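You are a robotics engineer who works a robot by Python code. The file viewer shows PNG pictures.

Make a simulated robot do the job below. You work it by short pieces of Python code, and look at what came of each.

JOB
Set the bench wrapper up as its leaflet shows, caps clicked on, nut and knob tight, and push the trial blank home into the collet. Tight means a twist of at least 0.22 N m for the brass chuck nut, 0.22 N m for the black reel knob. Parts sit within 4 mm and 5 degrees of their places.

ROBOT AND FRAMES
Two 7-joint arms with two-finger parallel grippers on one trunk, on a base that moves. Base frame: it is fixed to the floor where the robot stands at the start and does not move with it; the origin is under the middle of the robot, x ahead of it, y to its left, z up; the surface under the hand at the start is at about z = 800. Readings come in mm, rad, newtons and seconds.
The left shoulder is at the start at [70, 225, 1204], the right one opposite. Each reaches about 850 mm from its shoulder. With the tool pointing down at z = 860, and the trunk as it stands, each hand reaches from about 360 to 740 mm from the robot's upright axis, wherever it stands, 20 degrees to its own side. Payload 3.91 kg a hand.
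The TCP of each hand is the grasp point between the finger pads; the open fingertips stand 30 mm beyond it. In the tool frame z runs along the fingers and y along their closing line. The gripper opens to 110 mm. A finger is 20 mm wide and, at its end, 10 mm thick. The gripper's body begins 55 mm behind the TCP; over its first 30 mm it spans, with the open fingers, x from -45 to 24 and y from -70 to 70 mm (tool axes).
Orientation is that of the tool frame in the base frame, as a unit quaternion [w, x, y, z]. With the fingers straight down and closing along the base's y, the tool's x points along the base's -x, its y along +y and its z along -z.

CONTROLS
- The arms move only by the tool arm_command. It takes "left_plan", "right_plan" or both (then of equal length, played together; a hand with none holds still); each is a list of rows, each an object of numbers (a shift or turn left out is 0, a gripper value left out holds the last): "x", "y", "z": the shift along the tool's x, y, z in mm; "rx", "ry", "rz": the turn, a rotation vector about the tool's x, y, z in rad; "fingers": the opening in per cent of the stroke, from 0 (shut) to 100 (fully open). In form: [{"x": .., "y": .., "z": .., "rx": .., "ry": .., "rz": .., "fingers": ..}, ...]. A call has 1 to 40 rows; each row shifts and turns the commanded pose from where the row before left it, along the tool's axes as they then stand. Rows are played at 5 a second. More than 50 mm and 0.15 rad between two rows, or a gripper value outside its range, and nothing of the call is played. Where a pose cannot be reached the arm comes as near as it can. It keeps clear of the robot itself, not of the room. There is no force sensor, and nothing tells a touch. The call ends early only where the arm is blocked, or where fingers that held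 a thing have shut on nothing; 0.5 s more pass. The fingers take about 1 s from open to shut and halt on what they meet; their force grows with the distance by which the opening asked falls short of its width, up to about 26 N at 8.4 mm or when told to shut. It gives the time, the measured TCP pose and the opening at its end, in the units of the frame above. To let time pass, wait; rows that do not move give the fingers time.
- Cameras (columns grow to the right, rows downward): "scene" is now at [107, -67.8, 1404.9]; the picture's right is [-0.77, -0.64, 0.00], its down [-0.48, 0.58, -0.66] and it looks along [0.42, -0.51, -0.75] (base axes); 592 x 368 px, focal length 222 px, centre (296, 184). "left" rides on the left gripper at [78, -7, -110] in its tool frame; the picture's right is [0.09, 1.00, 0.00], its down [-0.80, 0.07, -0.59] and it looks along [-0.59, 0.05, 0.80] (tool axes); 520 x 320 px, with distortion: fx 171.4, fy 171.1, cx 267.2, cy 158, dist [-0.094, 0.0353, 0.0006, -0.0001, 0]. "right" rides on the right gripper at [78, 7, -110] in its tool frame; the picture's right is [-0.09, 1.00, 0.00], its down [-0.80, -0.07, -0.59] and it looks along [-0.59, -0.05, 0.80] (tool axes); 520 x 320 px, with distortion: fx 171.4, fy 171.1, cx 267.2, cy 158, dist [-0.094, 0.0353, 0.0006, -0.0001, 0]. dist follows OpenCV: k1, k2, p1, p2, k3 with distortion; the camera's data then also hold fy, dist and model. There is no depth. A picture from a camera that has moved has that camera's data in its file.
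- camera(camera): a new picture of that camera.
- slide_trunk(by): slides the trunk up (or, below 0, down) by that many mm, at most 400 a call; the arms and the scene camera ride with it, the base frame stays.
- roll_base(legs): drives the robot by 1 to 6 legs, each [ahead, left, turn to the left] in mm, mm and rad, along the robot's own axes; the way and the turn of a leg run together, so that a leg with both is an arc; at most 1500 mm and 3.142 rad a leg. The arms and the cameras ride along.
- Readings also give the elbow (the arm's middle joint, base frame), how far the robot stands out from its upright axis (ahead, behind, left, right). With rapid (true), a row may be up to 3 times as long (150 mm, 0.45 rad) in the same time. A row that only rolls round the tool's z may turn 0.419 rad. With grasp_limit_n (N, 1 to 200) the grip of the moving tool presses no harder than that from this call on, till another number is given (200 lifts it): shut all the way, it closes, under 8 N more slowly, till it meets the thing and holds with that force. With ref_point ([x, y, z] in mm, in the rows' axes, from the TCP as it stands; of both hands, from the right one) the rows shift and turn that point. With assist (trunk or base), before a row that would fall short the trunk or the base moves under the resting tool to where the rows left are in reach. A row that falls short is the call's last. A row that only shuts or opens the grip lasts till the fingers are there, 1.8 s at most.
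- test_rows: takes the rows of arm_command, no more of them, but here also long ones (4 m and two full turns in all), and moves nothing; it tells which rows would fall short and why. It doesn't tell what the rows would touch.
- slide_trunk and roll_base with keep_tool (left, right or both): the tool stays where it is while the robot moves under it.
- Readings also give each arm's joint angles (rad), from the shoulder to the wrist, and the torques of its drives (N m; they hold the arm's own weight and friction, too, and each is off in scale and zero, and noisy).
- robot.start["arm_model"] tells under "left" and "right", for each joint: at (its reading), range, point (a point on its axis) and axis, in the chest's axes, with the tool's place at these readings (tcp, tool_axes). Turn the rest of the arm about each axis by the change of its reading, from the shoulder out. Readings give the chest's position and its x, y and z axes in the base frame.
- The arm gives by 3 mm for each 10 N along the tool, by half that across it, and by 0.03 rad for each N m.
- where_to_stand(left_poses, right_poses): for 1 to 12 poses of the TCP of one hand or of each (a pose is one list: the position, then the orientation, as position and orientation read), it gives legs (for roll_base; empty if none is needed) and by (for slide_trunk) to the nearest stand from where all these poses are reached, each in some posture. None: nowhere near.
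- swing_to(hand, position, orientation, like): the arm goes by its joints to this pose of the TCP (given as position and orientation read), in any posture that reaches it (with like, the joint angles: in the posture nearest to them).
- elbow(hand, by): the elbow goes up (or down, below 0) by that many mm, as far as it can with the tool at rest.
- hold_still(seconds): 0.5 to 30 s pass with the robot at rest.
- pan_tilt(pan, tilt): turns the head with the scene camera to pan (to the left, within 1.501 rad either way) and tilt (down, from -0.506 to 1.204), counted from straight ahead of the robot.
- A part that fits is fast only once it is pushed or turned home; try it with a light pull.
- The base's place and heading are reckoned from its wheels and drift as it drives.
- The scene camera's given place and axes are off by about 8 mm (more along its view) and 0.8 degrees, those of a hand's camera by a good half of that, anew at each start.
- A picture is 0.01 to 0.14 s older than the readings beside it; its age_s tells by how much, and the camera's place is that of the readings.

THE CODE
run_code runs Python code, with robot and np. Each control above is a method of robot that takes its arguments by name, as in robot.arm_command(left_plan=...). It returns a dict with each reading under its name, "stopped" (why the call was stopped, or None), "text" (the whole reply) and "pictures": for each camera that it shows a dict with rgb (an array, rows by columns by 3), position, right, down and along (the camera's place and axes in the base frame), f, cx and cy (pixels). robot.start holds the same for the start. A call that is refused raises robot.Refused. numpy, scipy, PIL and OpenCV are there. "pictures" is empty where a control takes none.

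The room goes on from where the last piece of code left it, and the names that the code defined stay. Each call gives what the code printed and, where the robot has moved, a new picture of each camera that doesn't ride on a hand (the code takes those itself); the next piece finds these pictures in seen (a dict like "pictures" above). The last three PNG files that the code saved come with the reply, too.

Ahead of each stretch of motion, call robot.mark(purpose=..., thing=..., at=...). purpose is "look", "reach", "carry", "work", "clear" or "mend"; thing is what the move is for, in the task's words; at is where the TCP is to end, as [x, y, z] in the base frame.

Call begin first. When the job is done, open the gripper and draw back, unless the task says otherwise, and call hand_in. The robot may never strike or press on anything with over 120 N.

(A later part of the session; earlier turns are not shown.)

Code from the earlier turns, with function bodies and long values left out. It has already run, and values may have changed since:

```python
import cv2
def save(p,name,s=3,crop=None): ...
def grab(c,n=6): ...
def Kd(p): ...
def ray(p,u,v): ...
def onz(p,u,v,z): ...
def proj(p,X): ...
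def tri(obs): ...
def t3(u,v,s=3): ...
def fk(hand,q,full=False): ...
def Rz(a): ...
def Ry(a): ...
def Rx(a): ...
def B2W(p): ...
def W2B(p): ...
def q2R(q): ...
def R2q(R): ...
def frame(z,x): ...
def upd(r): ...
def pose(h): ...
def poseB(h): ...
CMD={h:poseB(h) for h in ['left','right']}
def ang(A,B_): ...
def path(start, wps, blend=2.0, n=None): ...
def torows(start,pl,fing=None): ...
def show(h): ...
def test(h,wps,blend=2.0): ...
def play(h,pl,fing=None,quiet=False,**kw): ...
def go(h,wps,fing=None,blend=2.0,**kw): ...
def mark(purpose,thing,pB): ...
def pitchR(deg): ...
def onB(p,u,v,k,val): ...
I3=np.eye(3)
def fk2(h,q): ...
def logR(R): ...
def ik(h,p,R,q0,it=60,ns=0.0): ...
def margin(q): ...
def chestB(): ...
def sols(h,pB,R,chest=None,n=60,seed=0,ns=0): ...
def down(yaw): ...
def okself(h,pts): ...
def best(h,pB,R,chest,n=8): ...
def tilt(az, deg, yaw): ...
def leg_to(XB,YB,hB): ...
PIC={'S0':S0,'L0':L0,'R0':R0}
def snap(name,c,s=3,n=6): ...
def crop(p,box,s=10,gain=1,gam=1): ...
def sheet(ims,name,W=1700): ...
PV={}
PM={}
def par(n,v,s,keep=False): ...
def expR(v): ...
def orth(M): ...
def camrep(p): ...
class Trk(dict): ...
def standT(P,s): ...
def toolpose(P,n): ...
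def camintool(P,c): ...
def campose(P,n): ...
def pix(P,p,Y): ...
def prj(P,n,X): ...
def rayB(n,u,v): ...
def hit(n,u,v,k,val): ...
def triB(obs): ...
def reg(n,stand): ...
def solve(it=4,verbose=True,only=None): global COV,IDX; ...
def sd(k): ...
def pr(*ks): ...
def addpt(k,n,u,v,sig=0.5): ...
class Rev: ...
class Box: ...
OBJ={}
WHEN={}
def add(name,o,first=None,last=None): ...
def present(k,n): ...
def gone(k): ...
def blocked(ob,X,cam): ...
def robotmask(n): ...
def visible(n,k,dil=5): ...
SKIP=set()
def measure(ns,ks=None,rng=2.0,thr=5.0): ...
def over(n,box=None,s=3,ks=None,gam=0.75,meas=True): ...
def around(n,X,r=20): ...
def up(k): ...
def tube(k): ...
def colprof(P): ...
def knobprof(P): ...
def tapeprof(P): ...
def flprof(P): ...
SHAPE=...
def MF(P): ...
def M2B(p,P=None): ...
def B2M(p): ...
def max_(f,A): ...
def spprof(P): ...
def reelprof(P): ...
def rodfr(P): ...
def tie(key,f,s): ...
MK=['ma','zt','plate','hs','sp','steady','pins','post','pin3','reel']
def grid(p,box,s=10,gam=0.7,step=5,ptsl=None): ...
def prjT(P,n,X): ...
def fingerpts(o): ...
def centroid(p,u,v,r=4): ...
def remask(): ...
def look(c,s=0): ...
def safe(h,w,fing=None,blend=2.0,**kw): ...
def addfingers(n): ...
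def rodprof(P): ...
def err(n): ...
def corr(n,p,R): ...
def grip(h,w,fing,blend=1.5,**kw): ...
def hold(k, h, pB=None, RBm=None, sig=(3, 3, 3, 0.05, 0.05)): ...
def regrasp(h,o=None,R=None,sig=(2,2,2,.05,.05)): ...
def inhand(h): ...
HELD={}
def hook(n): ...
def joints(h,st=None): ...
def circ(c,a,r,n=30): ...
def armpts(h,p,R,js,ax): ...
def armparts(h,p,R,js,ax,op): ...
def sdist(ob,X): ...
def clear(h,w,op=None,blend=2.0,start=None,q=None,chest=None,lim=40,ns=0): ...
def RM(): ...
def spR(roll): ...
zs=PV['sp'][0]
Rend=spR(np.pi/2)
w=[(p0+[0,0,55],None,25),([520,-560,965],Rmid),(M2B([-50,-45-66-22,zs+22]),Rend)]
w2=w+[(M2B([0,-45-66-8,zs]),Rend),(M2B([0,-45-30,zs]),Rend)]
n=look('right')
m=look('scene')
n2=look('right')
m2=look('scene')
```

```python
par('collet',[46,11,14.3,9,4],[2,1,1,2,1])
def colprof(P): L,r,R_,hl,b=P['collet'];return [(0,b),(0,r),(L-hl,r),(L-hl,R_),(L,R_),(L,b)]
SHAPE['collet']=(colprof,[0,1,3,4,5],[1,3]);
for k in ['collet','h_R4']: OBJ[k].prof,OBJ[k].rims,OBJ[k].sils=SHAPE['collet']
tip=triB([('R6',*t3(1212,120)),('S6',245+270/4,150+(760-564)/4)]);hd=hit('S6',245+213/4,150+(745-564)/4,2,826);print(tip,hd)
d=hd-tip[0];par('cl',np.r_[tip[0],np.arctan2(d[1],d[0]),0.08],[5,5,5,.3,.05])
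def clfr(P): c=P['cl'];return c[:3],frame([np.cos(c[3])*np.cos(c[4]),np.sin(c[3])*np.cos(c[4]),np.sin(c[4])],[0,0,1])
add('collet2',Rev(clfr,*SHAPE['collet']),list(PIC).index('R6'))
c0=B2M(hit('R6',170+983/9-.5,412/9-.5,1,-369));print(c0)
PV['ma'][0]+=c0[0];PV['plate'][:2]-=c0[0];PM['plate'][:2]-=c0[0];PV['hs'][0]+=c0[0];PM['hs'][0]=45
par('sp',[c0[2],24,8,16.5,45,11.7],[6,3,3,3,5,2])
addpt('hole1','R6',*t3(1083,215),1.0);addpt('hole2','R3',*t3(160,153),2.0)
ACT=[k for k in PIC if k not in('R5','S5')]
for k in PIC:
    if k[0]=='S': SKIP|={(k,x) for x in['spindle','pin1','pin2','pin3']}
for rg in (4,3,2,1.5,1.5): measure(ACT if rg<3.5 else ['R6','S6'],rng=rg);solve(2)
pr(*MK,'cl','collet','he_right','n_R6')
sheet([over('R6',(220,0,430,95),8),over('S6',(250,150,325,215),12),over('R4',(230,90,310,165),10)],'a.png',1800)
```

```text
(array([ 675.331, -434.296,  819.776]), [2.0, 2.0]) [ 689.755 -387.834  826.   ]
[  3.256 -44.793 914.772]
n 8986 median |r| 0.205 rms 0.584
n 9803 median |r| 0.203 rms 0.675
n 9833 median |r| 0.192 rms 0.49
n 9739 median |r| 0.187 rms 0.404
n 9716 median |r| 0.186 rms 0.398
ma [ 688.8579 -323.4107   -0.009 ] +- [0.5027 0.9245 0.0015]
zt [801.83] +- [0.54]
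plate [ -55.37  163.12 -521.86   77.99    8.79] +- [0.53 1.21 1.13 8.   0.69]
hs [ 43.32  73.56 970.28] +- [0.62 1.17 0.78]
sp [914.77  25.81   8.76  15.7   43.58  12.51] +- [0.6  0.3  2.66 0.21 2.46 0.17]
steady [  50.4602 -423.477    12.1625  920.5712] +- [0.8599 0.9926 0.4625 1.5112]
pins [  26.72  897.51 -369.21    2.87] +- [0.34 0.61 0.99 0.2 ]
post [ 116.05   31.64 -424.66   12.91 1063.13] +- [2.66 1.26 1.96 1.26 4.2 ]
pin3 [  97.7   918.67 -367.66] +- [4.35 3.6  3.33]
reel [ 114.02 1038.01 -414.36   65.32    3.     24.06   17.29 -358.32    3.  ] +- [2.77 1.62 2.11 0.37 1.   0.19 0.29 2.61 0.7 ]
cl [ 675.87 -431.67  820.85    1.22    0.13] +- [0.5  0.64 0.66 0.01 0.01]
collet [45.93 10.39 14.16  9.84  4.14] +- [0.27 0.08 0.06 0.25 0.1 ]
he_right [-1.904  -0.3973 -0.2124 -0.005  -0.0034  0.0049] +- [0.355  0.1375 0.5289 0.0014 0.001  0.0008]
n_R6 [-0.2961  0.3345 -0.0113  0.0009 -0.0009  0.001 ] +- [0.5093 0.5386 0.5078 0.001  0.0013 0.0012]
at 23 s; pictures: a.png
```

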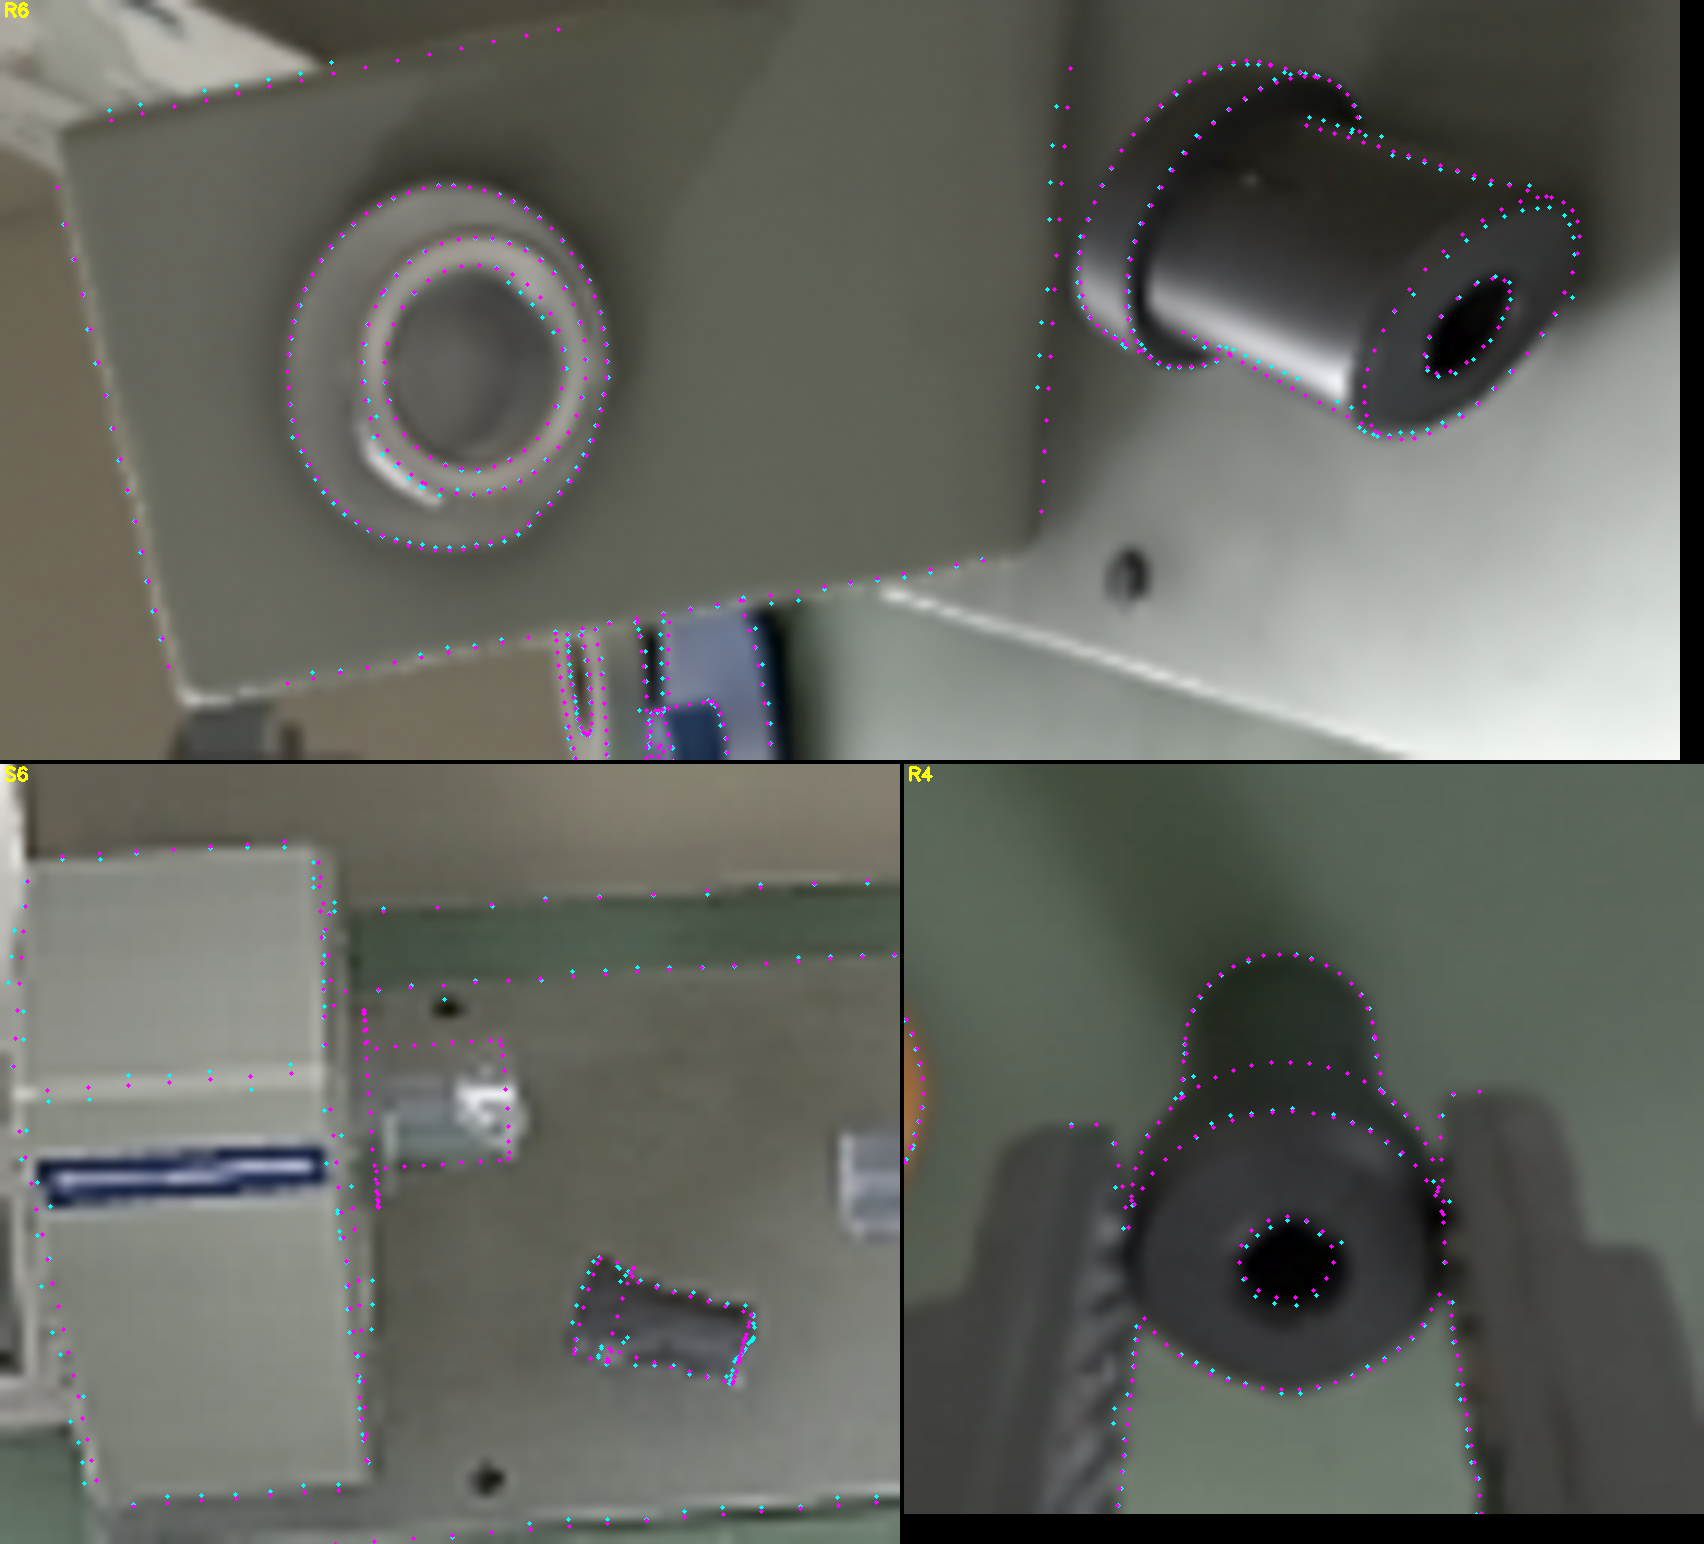

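```python
tie('clpitch',lambda P:np.array([P['cl'][4]-0.105]),0.01);tie('nose',lambda P:np.array([P['sp'][4]-46]),1.0);solve(2)
pr('cl','sp','ma')
def colgrasp(lam=13,s0=24.3):
    o,R=clfr(PV);a=R[:,2];hh=np.r_[a[:2],0];hh/=np.linalg.norm(hh);l=np.radians(lam);U=np.array([0,0,1.])
    Rg=frame(np.sin(l)*hh-np.cos(l)*U,hh);return o+a*s0-Rg[:,2]*21.5,Rg
pg,Rg=colgrasp()
pre=pg+np.array([-6,-16,42])
w=[(pre+[-8,-25,35],Rg),(pre,Rg,20)]
clear('right',w+[(pg+[0,0,15],Rg,15),(pg,Rg,15)],op=38,ns=0.3);test('right',w+[(pg,Rg,15)])
for q,pts in sols('right',pg,Rg,n=40): print(q.round(2),margin(q).min().round(2),pts[3].round(),pts[4].round())
```

```text
n 9718 median |r| 0.187 rms 0.398
cl [ 675.94 -432.    821.21    1.22    0.12] +- [0.5  0.63 0.64 0.   0.01]
sp [914.92  25.6   10.67  15.53  45.66  12.39] +- [0.54 0.21 1.54 0.13 0.93 0.12]
ma [ 688.8211 -323.4156   -0.0089] +- [0.5028 0.9221 0.0015]
21 rows; end q [ 1.52  0.2  -1.92  0.83 -1.06  0.32 -2.08] least margin (np.float64(0.36), 13, 5) 
   {'fing-plate': (2.9, 20), 'fing-collet2': (6.2, 19), 'fing-table': (11.7, 20), 'cam-hs': (23.1, 20), 'cam-spindle': (28.2, 20), 'body-spindle': (28.9, 19)}
21 every row is in reach
[ 0.69 -0.23 -0.    1.05  0.31 -1.65  1.75] 0.17 [ 313. -478.  991.] [ 595. -440. 1022.]
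[ 0.84 -0.12  0.15  0.81 -1.1  -1.54  3.  ] 0.0 [ 348. -516. 1019.] [ 634. -519. 1016.]
[ 0.87 -0.32  0.05  0.78  1.14 -1.52  0.97] 0.08 [ 344. -455. 1036.] [ 623. -395. 1043.]
[ 1.08  0.09 -0.49  0.58 -1.41 -0.9  -2.75] 0.06 [ 385. -565. 1078.] [ 668. -521. 1064.]
[ 1.29  0.19 -1.27  0.65 -1.33 -0.19 -2.43] 0.13 [ 402. -585. 1128.] [ 667. -482. 1100.]
[ 1.35  0.2  -1.45  0.69 -1.28 -0.04 -2.35] 0.18 [ 405. -587. 1141.] [ 664. -473. 1103.]
[ 1.4   0.21 -1.61  0.73 -1.22  0.09 -2.27] 0.24 [ 407. -589. 1154.] [ 659. -464. 1104.]
[ 1.52  0.2  -1.92  0.83 -1.07  0.31 -2.08] 0.4 [ 410. -590. 1182.] [ 647. -452. 1102.]
[ 1.62  0.18 -2.17  0.91 -0.88  0.47 -1.89] 0.4 [ 412. -586. 1208.] [ 636. -448. 1098.]
[ 1.72 -0.36  2.57  0.9   0.92  0.44 -0.33] 0.0 [ 398. -453. 1231.] [ 643. -493. 1090.]
at 23 s; pictures: scene
```

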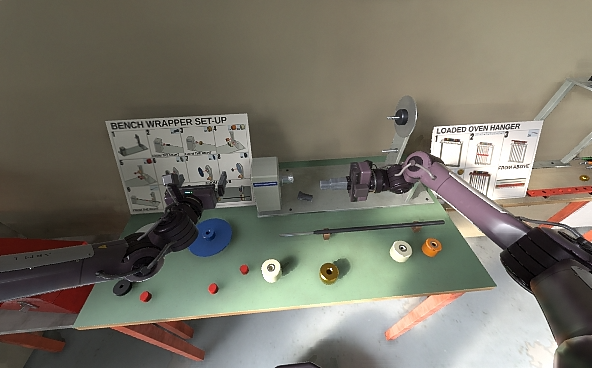

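```python
pg,Rg=colgrasp(10,24.8);pre=pg+np.array([-3,-8,30])
w=[(pre+[-8,-25,35],Rg),(pre,Rg,20)]
clear('right',w+[(pg,Rg,15)],op=38,ns=0.3)
mark('mend','collet',pg)
r=safe('right',w,fing=38)
def refit(ns,rgs=(3,2,1.5),allpics=False):
    for rg in rgs: measure(ns,rng=rg);solve(2,False)
    if allpics: measure([k for k in PIC if k not in BAD],rng=1.5);solve(2,False)
    for n in ns:
        if n[0]!='S': print(n,'noise',PV['n_'+n][:3].round(1),PV['n_'+n][3:].round(4),'err',err(n)[0].round(1),logR(err(n)[1]).round(4))
BAD={'R5','S5'}
if r:
    n=look('right');refit([n],allpics=True);pr('cl','collet','sp','ma','he_right','zt','plate')
    sheet([over(n,None,3)],'a.png');sheet([over(n,(200,60,330,170),9)],'b.png')
```

```text
21 rows; end q [ 1.53  0.14 -1.97  0.76 -1.1   0.35 -2.08] least margin (np.float64(0.34), 14, 5) 
   {'fing-plate': (3.4, 20), 'fing-collet2': (6.5, 19), 'fing-table': (12.2, 20), 'cam-hs': (14.5, 20), 'cam-spindle': (22.4, 20), 'body-spindle': (24.7, 20), 'wrist-spindle': (39.8, 20)}
right t 27.0 B [ 681.3 -419.8  874.8] err [ 1.3  0.6 -0.5] rot err [-0.001 -0.003 -0.001] open 38.0 
  q [1.677, 0.194, -2.126, 0.949, -1.0, 0.449, -1.918] tau [20.79, 0.36, 5.4, -3.06, 0.39, 0.11, -0.11] chest [-54.4, -321.2, 1205.4]
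R7 noise [-0.4 -0.1 -0.3] [0.    0.002 0.   ] err [ 0.3  0.7 -0.6] [-0.001 -0.001 -0.   ]
cl [ 676.82 -431.44  820.89    1.24    0.12] +- [0.38 0.4  0.52 0.   0.  ]
collet [46.79 10.29 14.13  9.94  3.93] +- [0.17 0.06 0.06 0.17 0.1 ]
sp [915.43  25.61  10.57  15.66  45.38  12.36] +- [0.46 0.09 0.56 0.07 0.51 0.1 ]
ma [ 688.9172 -323.82     -0.0098] +- [0.4027 0.6436 0.0013]
he_right [-2.0259 -0.3551  0.0871 -0.0045 -0.0031  0.0044] +- [0.2937 0.1259 0.4729 0.0012 0.0008 0.0007]
zt [801.23] +- [0.49]
plate [ -54.75  162.87 -521.42   78.      9.33] +- [0.45 0.8  0.94 8.   0.63]
at 27 s; pictures: scene, a.png, b.png
```

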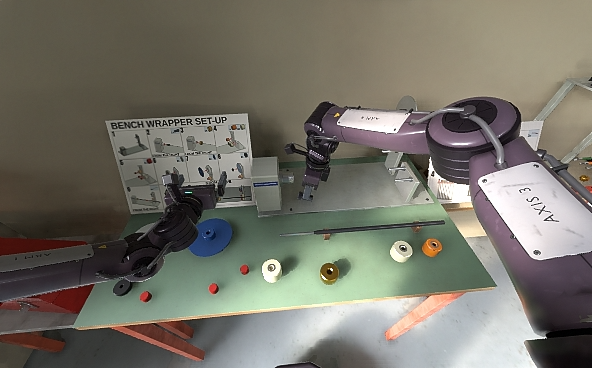

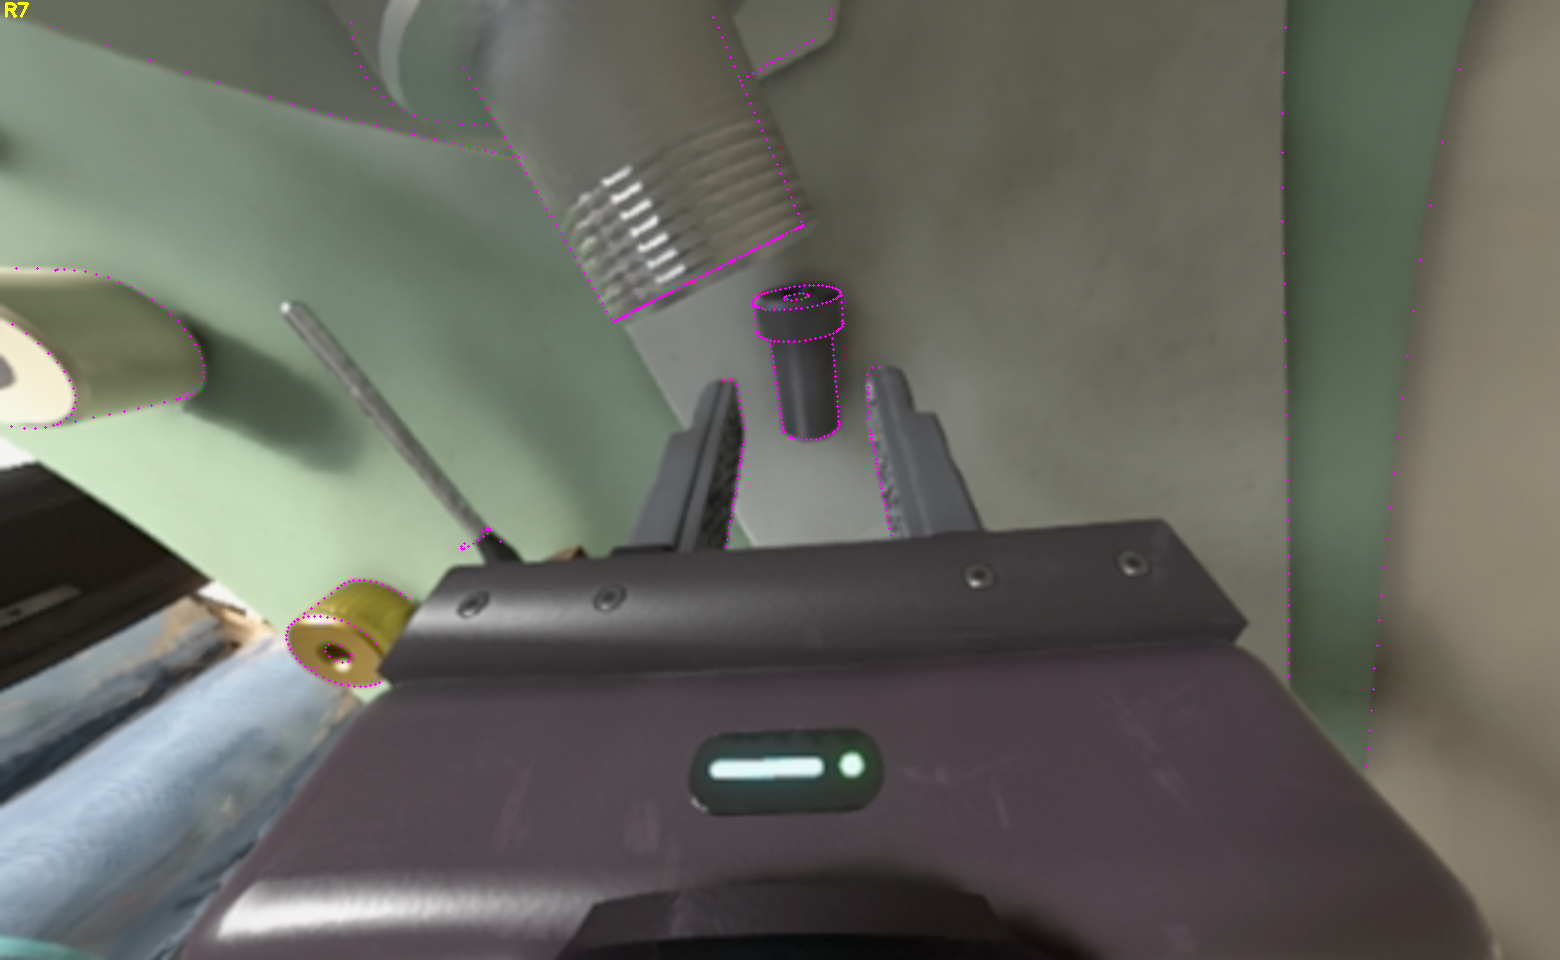

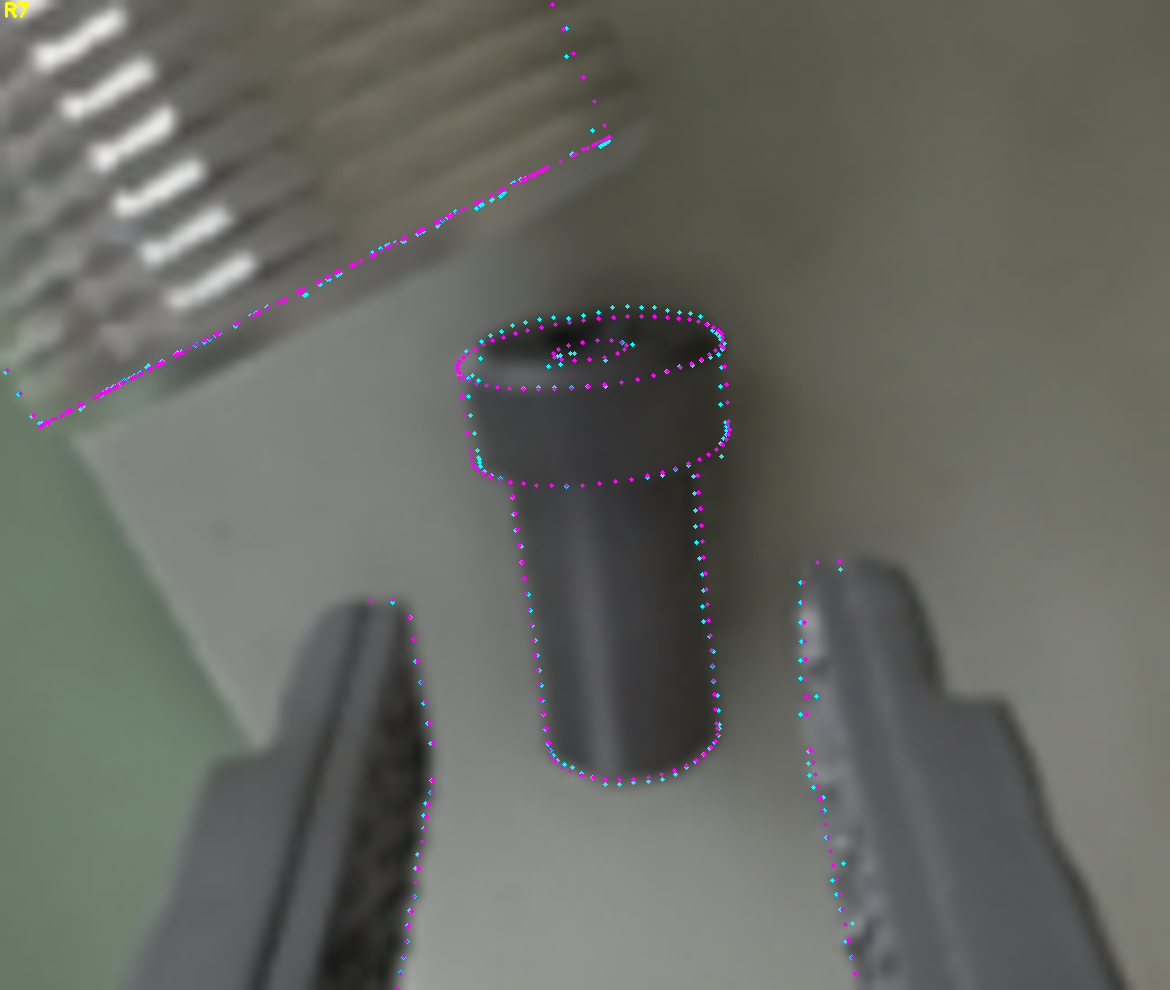

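```python
pg,Rg=colgrasp(10,25.6);pg=pg+Rg[:,2]*0.8
g=corr(n,pg,Rg)
clear('right',[(*g,15)],op=38)
grip('right',[(*g,14)],0)
SHAPE['collet2']=SHAPE['collet']
hold('collet2','right');n=look('right');refit([n]);print(inhand('right'));pr(HELD['right']['g'],'collet')
sheet([over(n,(200,70,330,190),7),crop(PIC[n],(200,70,330,190),7,1,.5)],'b.png',1900)
```

```text
5 rows; end q [ 1.6   0.13 -2.16  0.83 -0.96  0.48 -1.95] least margin (np.float64(0.4), 4, 3) 
   {'fing-plate': (3.0, 4), 'fing-collet2': (6.7, 2), 'fing-table': (12.3, 4), 'cam-hs': (13.0, 4), 'cam-spindle': (20.9, 4), 'body-spindle': (24.0, 4), 'wrist-spindle': (38.4, 4)}
right t 28.8 B [ 685.3 -410.6  844.5] err [ 1.7  0.9 -0.4] rot err [0.002 0.001 0.004] open 21.2 
  q [1.606, 0.133, -2.154, 0.846, -0.955, 0.469, -1.943] tau [21.43, 0.01, 4.92, -2.71, 0.27, 0.11, -0.02] chest [-54.3, -321.2, 1205.4]
R8 noise [-0.4 -0.2 -0.4] [0.001 0.    0.001] err [ 0.6  1.6 -0.8] [0.004 0.    0.006]
(array([-25.19 ,  -0.02 ,  18.389]), array([[ 0.054,  0.003,  0.999],
       [-0.004,  1.   , -0.003],
       [-0.999, -0.003,  0.054]]))
g_collet217 [-25.19  -0.02  18.39   0.01   0.01] +- [0.56 0.16 0.7  0.01 0.01]
collet [46.79 10.31 14.13  9.94  3.89] +- [0.16 0.06 0.06 0.16 0.1 ]
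at 29 s; pictures: scene, b.png
```

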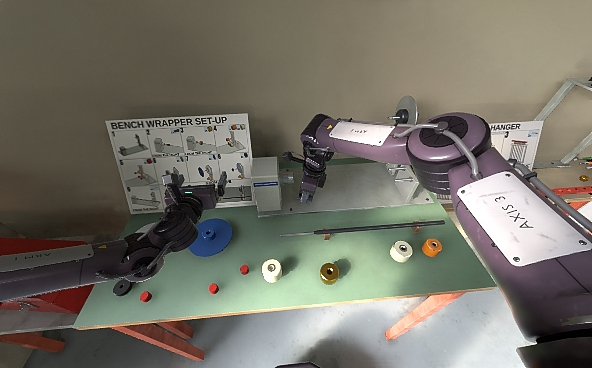

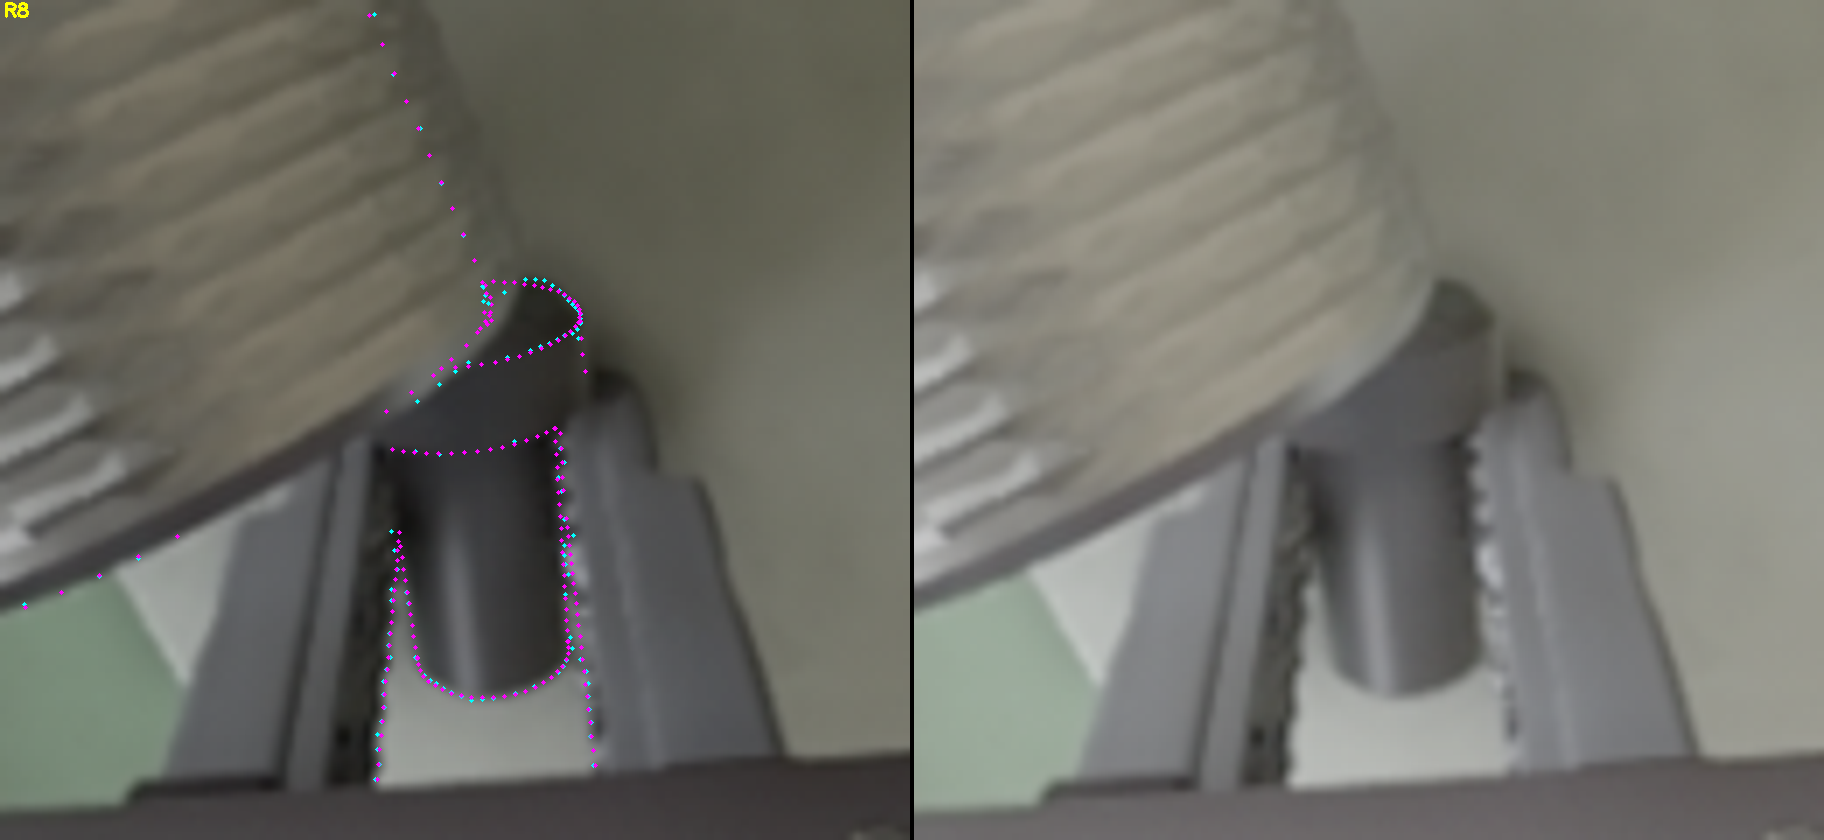

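```python
SKIP.add(('R8','spindle'));tie('nose',lambda P:np.array([P['sp'][4]-46.4]),0.2);PV['sp'][4]=46.4;refit(['R7','R8']);pr('sp','ma')
def toolfor(h,pos,axis,hint,k=2,gr=None):
    # tool pose that puts the held part's origin at pos, its axis along axis, tool axis k nearest hint
    g,G=gr or inhand(h);a=G[:,2];R=frame(axis,hint)@frame(a,I3[k]).T;return np.array(pos,float)-R@g,R
def slerp(A,B_,t): return A@expR(logR(A.T@B_)*t)
zs=PV['sp'][0];NL=PV['sp'][4];hint=[np.sin(.35),0,-np.cos(.35)]
pe,Re=toolfor('right',M2B([0,-NL-12,zs]),RM()@[0,-1,0],hint)
p0,R0c=CMD['right']
Rm=tilt(0,10,np.pi-0.15)
w=[(p0+[-4,-18,30],None,14),([672,-465,915],Rm,30,0.13),(pe+[0,-25,0],slerp(Rm,Re,.9),30,0.13),(pe,Re,12)]
clear('right',w,ns=0.3)
mark('carry','collet',pe+[0,26,0])
r=safe('right',w)
if r:
    regrasp('right');n=look('right');m=look('scene');SKIP|={(m,x) for x in['spindle','pin1','pin2','pin3']}
    refit([n,m],allpics=True);print(inhand('right'));pr(HELD['right']['g'],'collet','sp','ma')
    sheet([over(n,(200,70,330,190),7),crop(PIC[n],(200,70,330,190),7,1,.5),crop(PIC[m],(265,150,335,205),10)],'b.png',1900)
```

```text
R7 noise [-0.3  0.2 -0.1] [-0.     0.002 -0.   ] err [ 0.4  1.  -0.4] [-0.002 -0.002 -0.001]
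R8 noise [-0.4 -0.5 -0.3] [0.001 0.    0.   ] err [ 0.6  1.3 -0.8] [0.004 0.    0.005]
sp [915.56  25.6   10.38  15.6   46.38  12.31] +- [0.45 0.09 0.31 0.07 0.19 0.1 ]
ma [ 689.0165 -324.0067   -0.0097] +- [0.3742 0.4324 0.0012]
28 rows; end q [ 1.68  0.26 -1.84  1.19 -1.22 -0.12  0.96] least margin (np.float64(0.24), 13, 5) 
   {'part-plate': (5.1, 0), 'fing-plate': (6.1, 0), 'part-spindle': (12.0, 27), 'part-table': (14.4, 0), 'fing-table': (15.5, 0), 'cam-hs': (16.2, 0), 'cam-spindle': (23.8, 0), 'body-spindle': (24.4, 0), 'fing-spindle': (27.5, 27), 'body-hs': (35.4, 27)}
right t 34.8 B [ 681.5 -406.1  934.2] err [-0.   0.3  0.4] rot err [0.002 0.    0.003] open 21.2 
  q [1.585, 0.286, -1.653, 1.173, -1.316, -0.262, 0.89] tau [20.54, 0.62, 7.45, 0.12, 0.48, -0.4, -0.14] chest [-53.3, -321.9, 1205.0]
R9 noise [ 0.3 -0.4  0. ] [-0.     0.002 -0.   ] err [0.2 0.1 0.9] [0.001 0.002 0.001]
(array([-24.323,  -0.013,  17.538]), array([[ 0.039, -0.002,  0.999],
       [-0.004,  1.   ,  0.002],
       [-0.999, -0.004,  0.039]]))
g_collet218 [-24.32  -0.01  17.54  -0.01   0.01] +- [0.37 0.17 0.6  0.   0.01]
collet [47.05 10.37 14.07 10.01  3.68] +- [0.16 0.06 0.05 0.14 0.1 ]
sp [915.36  25.64  10.19  15.6   46.38  12.25] +- [0.43 0.09 0.3  0.07 0.19 0.1 ]
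ma [ 688.6999 -323.8228   -0.0097] +- [0.3427 0.4061 0.0012]
at 35 s; pictures: scene, b.png
```

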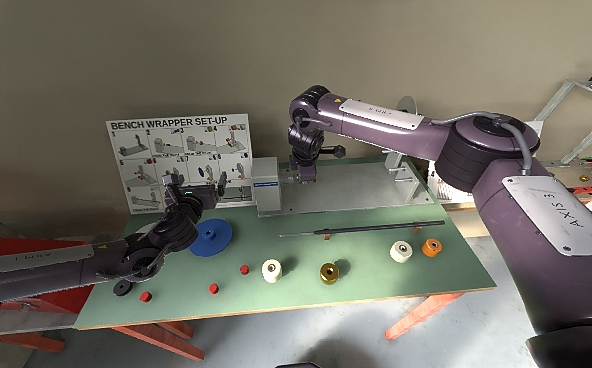

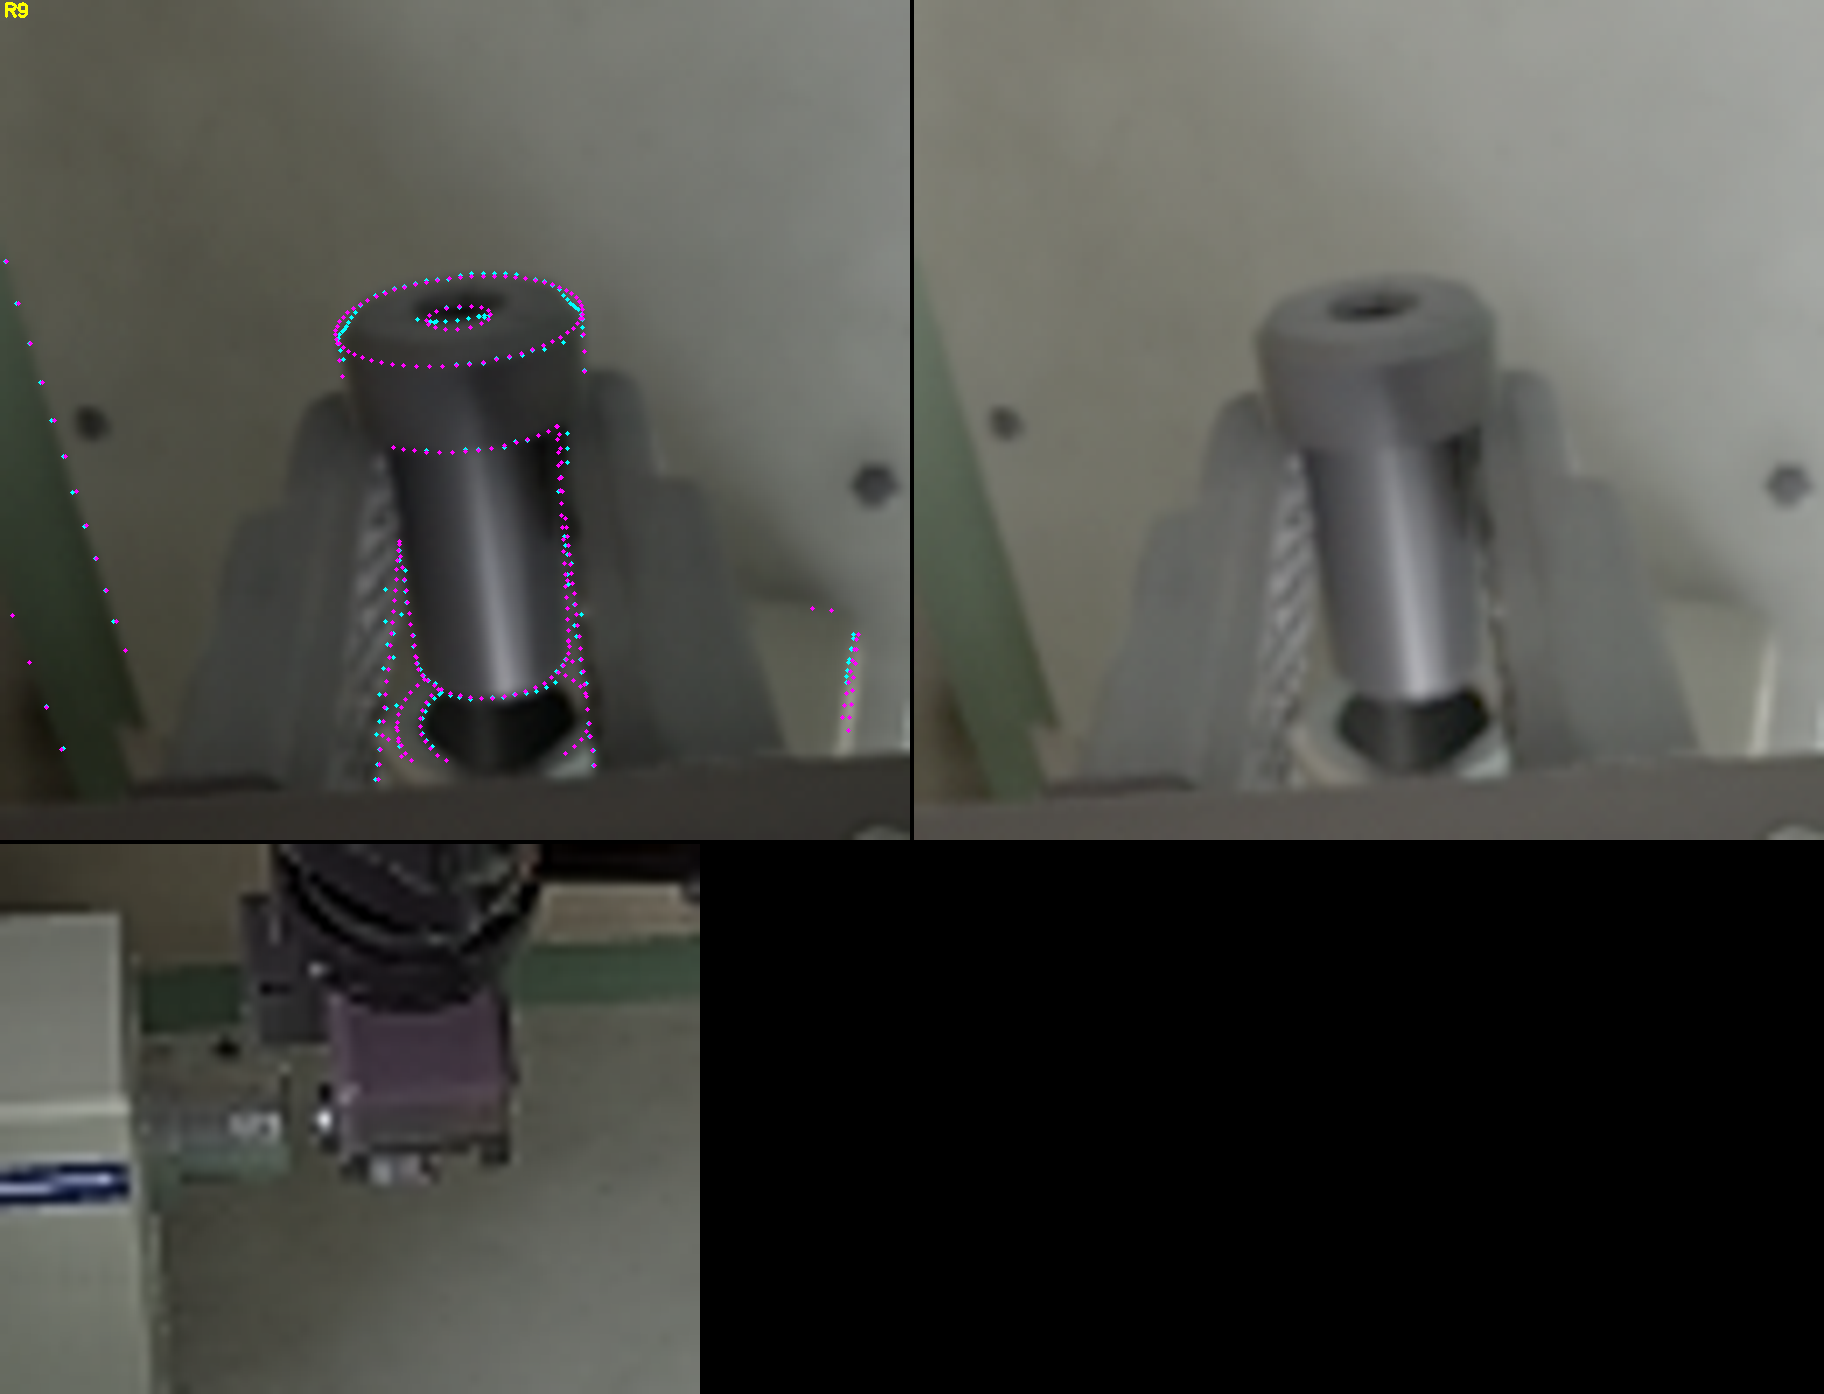

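```python
par('collet',[48,10.4,14.1,11,4.5,2],[2,1,1,2,1,1])
def colprof(P): L,r,R_,hl,b,c=P['collet'];return [(0,b-.7),(0,r),(L-hl,r),(L-hl,R_),(L-c,R_),(L,R_-c),(L,b)]
SHAPE['collet']=SHAPE['collet2']=(colprof,[0,1,3,4,5,6],[1,3])
for k in ['collet','h_R4','collet2','h_R8','h_R9']: OBJ[k].prof,OBJ[k].rims,OBJ[k].sils=SHAPE['collet']
tie('g89',lambda P:(P['g_collet217']-P['g_collet218'])*[1,1,1,30,30],0.1)
tie('g8',lambda P:(OBJ['h_R8'].fr(P)[0]-P['cl'][:3])*[.3,1,1],0.3)
refit(['R9'],allpics=True);refit(['R9'],allpics=True);pr('g_collet218','collet','sp','ma','he_right')
def rel(n,target,axis):
    o,R=OBJ['h_'+n].fr(PV);print('part origin - target (M axes)',((o-target)@RM()).round(2),'axis',(R[:,2]@RM()).round(3))
rel('R9',M2B([0,-PV['sp'][4],PV['sp'][0]]),None)
sheet([over('R9',(220,100,320,190),9),over('R6',(345,0,425,60),9)],'b.png',1900)
```

```text
R9 noise [ 0.3 -0.3  0. ] [-0.     0.002 -0.   ] err [0.1 0.2 0.9] [0.001 0.002 0.001]
R9 noise [ 0.4 -0.3 -0. ] [-0.     0.002  0.   ] err [0.2 0.2 0.9] [0.001 0.002 0.001]
g_collet218 [-25.93  -0.12  18.96  -0.01  -0.02] +- [0.29 0.13 0.45 0.   0.01]
collet [48.9  10.36 14.12 11.9   4.88  1.97] +- [0.15 0.06 0.05 0.13 0.09 0.07]
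sp [915.38  25.7   10.08  15.63  46.38  12.26] +- [0.43 0.09 0.3  0.07 0.19 0.1 ]
ma [ 688.6742 -323.7092   -0.0097] +- [0.34   0.3973 0.0012]
he_right [-2.1002 -0.3326  0.1911 -0.0031 -0.0027  0.0044] +- [0.2678 0.1145 0.4345 0.0011 0.0008 0.0007]
part origin - target (M axes) [  0.88 -11.1    0.4 ] axis [ 0.003 -1.    -0.022]
at 35 s; pictures: b.png
```

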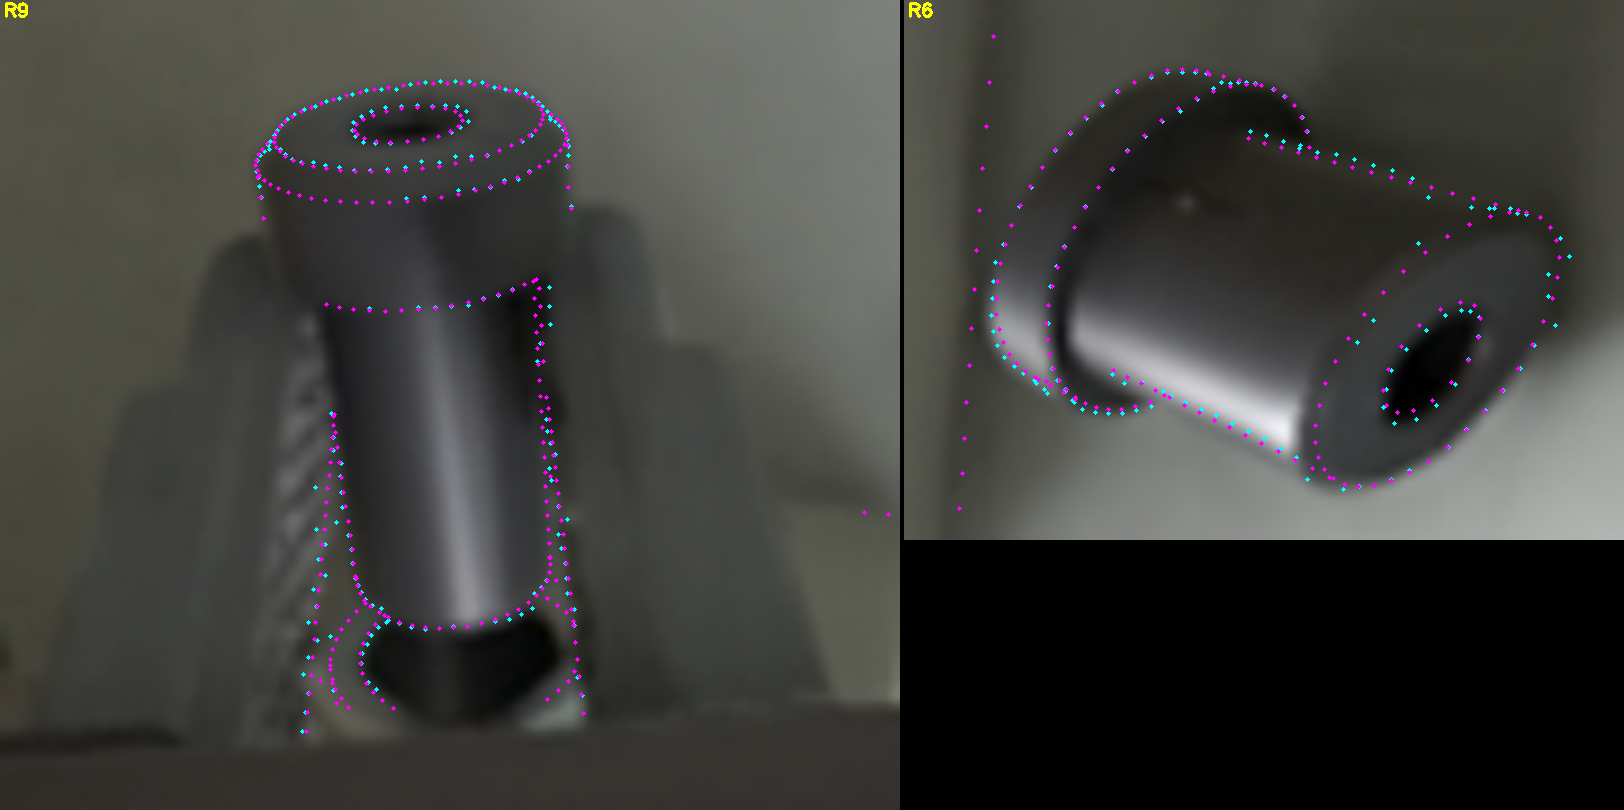

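```python
zs=PV['sp'][0];NL=PV['sp'][4]
a=corr('R9',*toolfor('right',M2B([0,-NL-4,zs]),RM()@[0,-1,-0.008],hint));b=corr('R9',*toolfor('right',M2B([0,-NL+15,zs-.3]),RM()@[0,-1,-0.008],hint))
go('right',[(*a,6),(*b,5)],blend=1)
n=look('right');refit([n]);rel(n,M2B([0,-NL,zs]),None)
sheet([over(n,(200,70,330,190),7),crop(PIC[n],(200,70,330,190),7,1,.5)],'b.png',1900)
```

```text
right t 36.7 B [ 681.  -380.1  934.8] err [ 0.3 -0.1  1.4] rot err [-0.001 -0.005 -0.008] open 21.2 
  q [1.625, 0.188, -1.724, 1.122, -1.306, -0.222, 0.955] tau [19.47, -1.42, 7.4, 0.34, -0.07, 0.4, -0.12] chest [-54.1, -321.7, 1205.0]
R10 noise [ 0.1 -0.4 -0.2] [ 0.001  0.001 -0.   ] err [ 0.6 -0.   0.8] [-0.001 -0.003 -0.006]
part origin - target (M axes) [ 0.66 14.27 -0.33] axis [-0.006 -1.    -0.009]
at 37 s; pictures: scene, b.png
```

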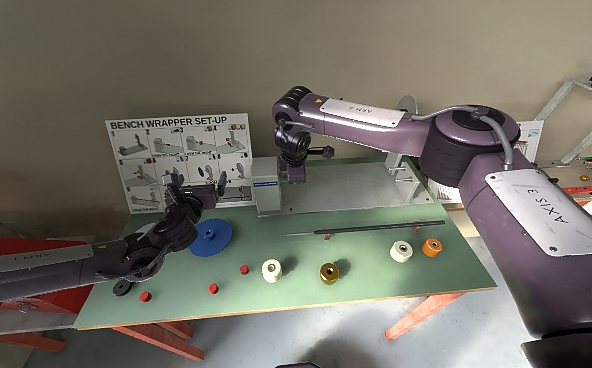

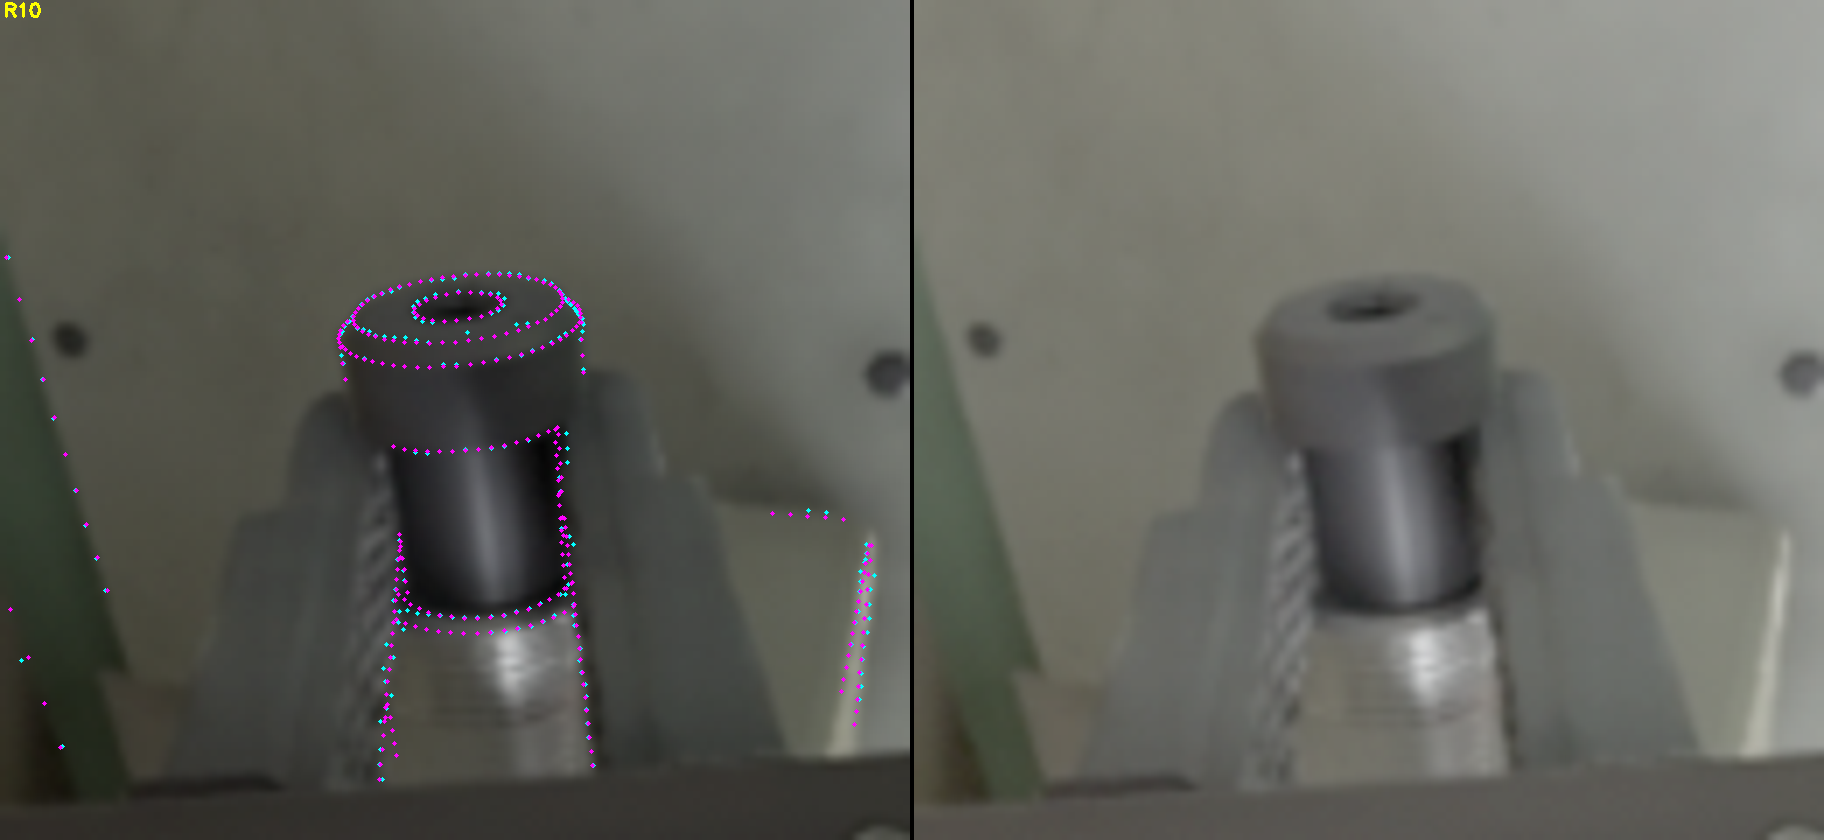

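```python
def enh(p,box,s,lo,hi,pts=None):
    g=p['rgb'][box[1]:box[3],box[0]:box[2]].astype(np.float32)@np.array([.3,.59,.11],np.float32);g=cv2.resize(g,None,fx=s,fy=s,interpolation=cv2.INTER_CUBIC)
    im=np.repeat((np.clip((g-lo)/(hi-lo),0,1)*255).astype(np.uint8)[...,None],3,2).copy()
    for q in (pts if pts is not None else []): cv2.circle(im,tuple(np.round((q-box[:2]+.5)*s-.5).astype(int).tolist()),1,(255,0,255),-1)
    return im
ax=RM()[:,1]
C=np.concatenate([circ(M2B([0,-NL+d,zs]),ax,r_,24) for d,r_ in [(0,12.26),(38,12.26),(38,11)]])
sheet([enh(R6,(258,24,298,66),20,50,130),enh(R6,(258,24,298,66),20,50,130,prj(PV,'R6',C)),enh(R9,(250,158,290,186),20,10,100),enh(R10,(250,142,290,170),20,10,120)],'a.png')
```

```text
at 37 s; pictures: a.png
```

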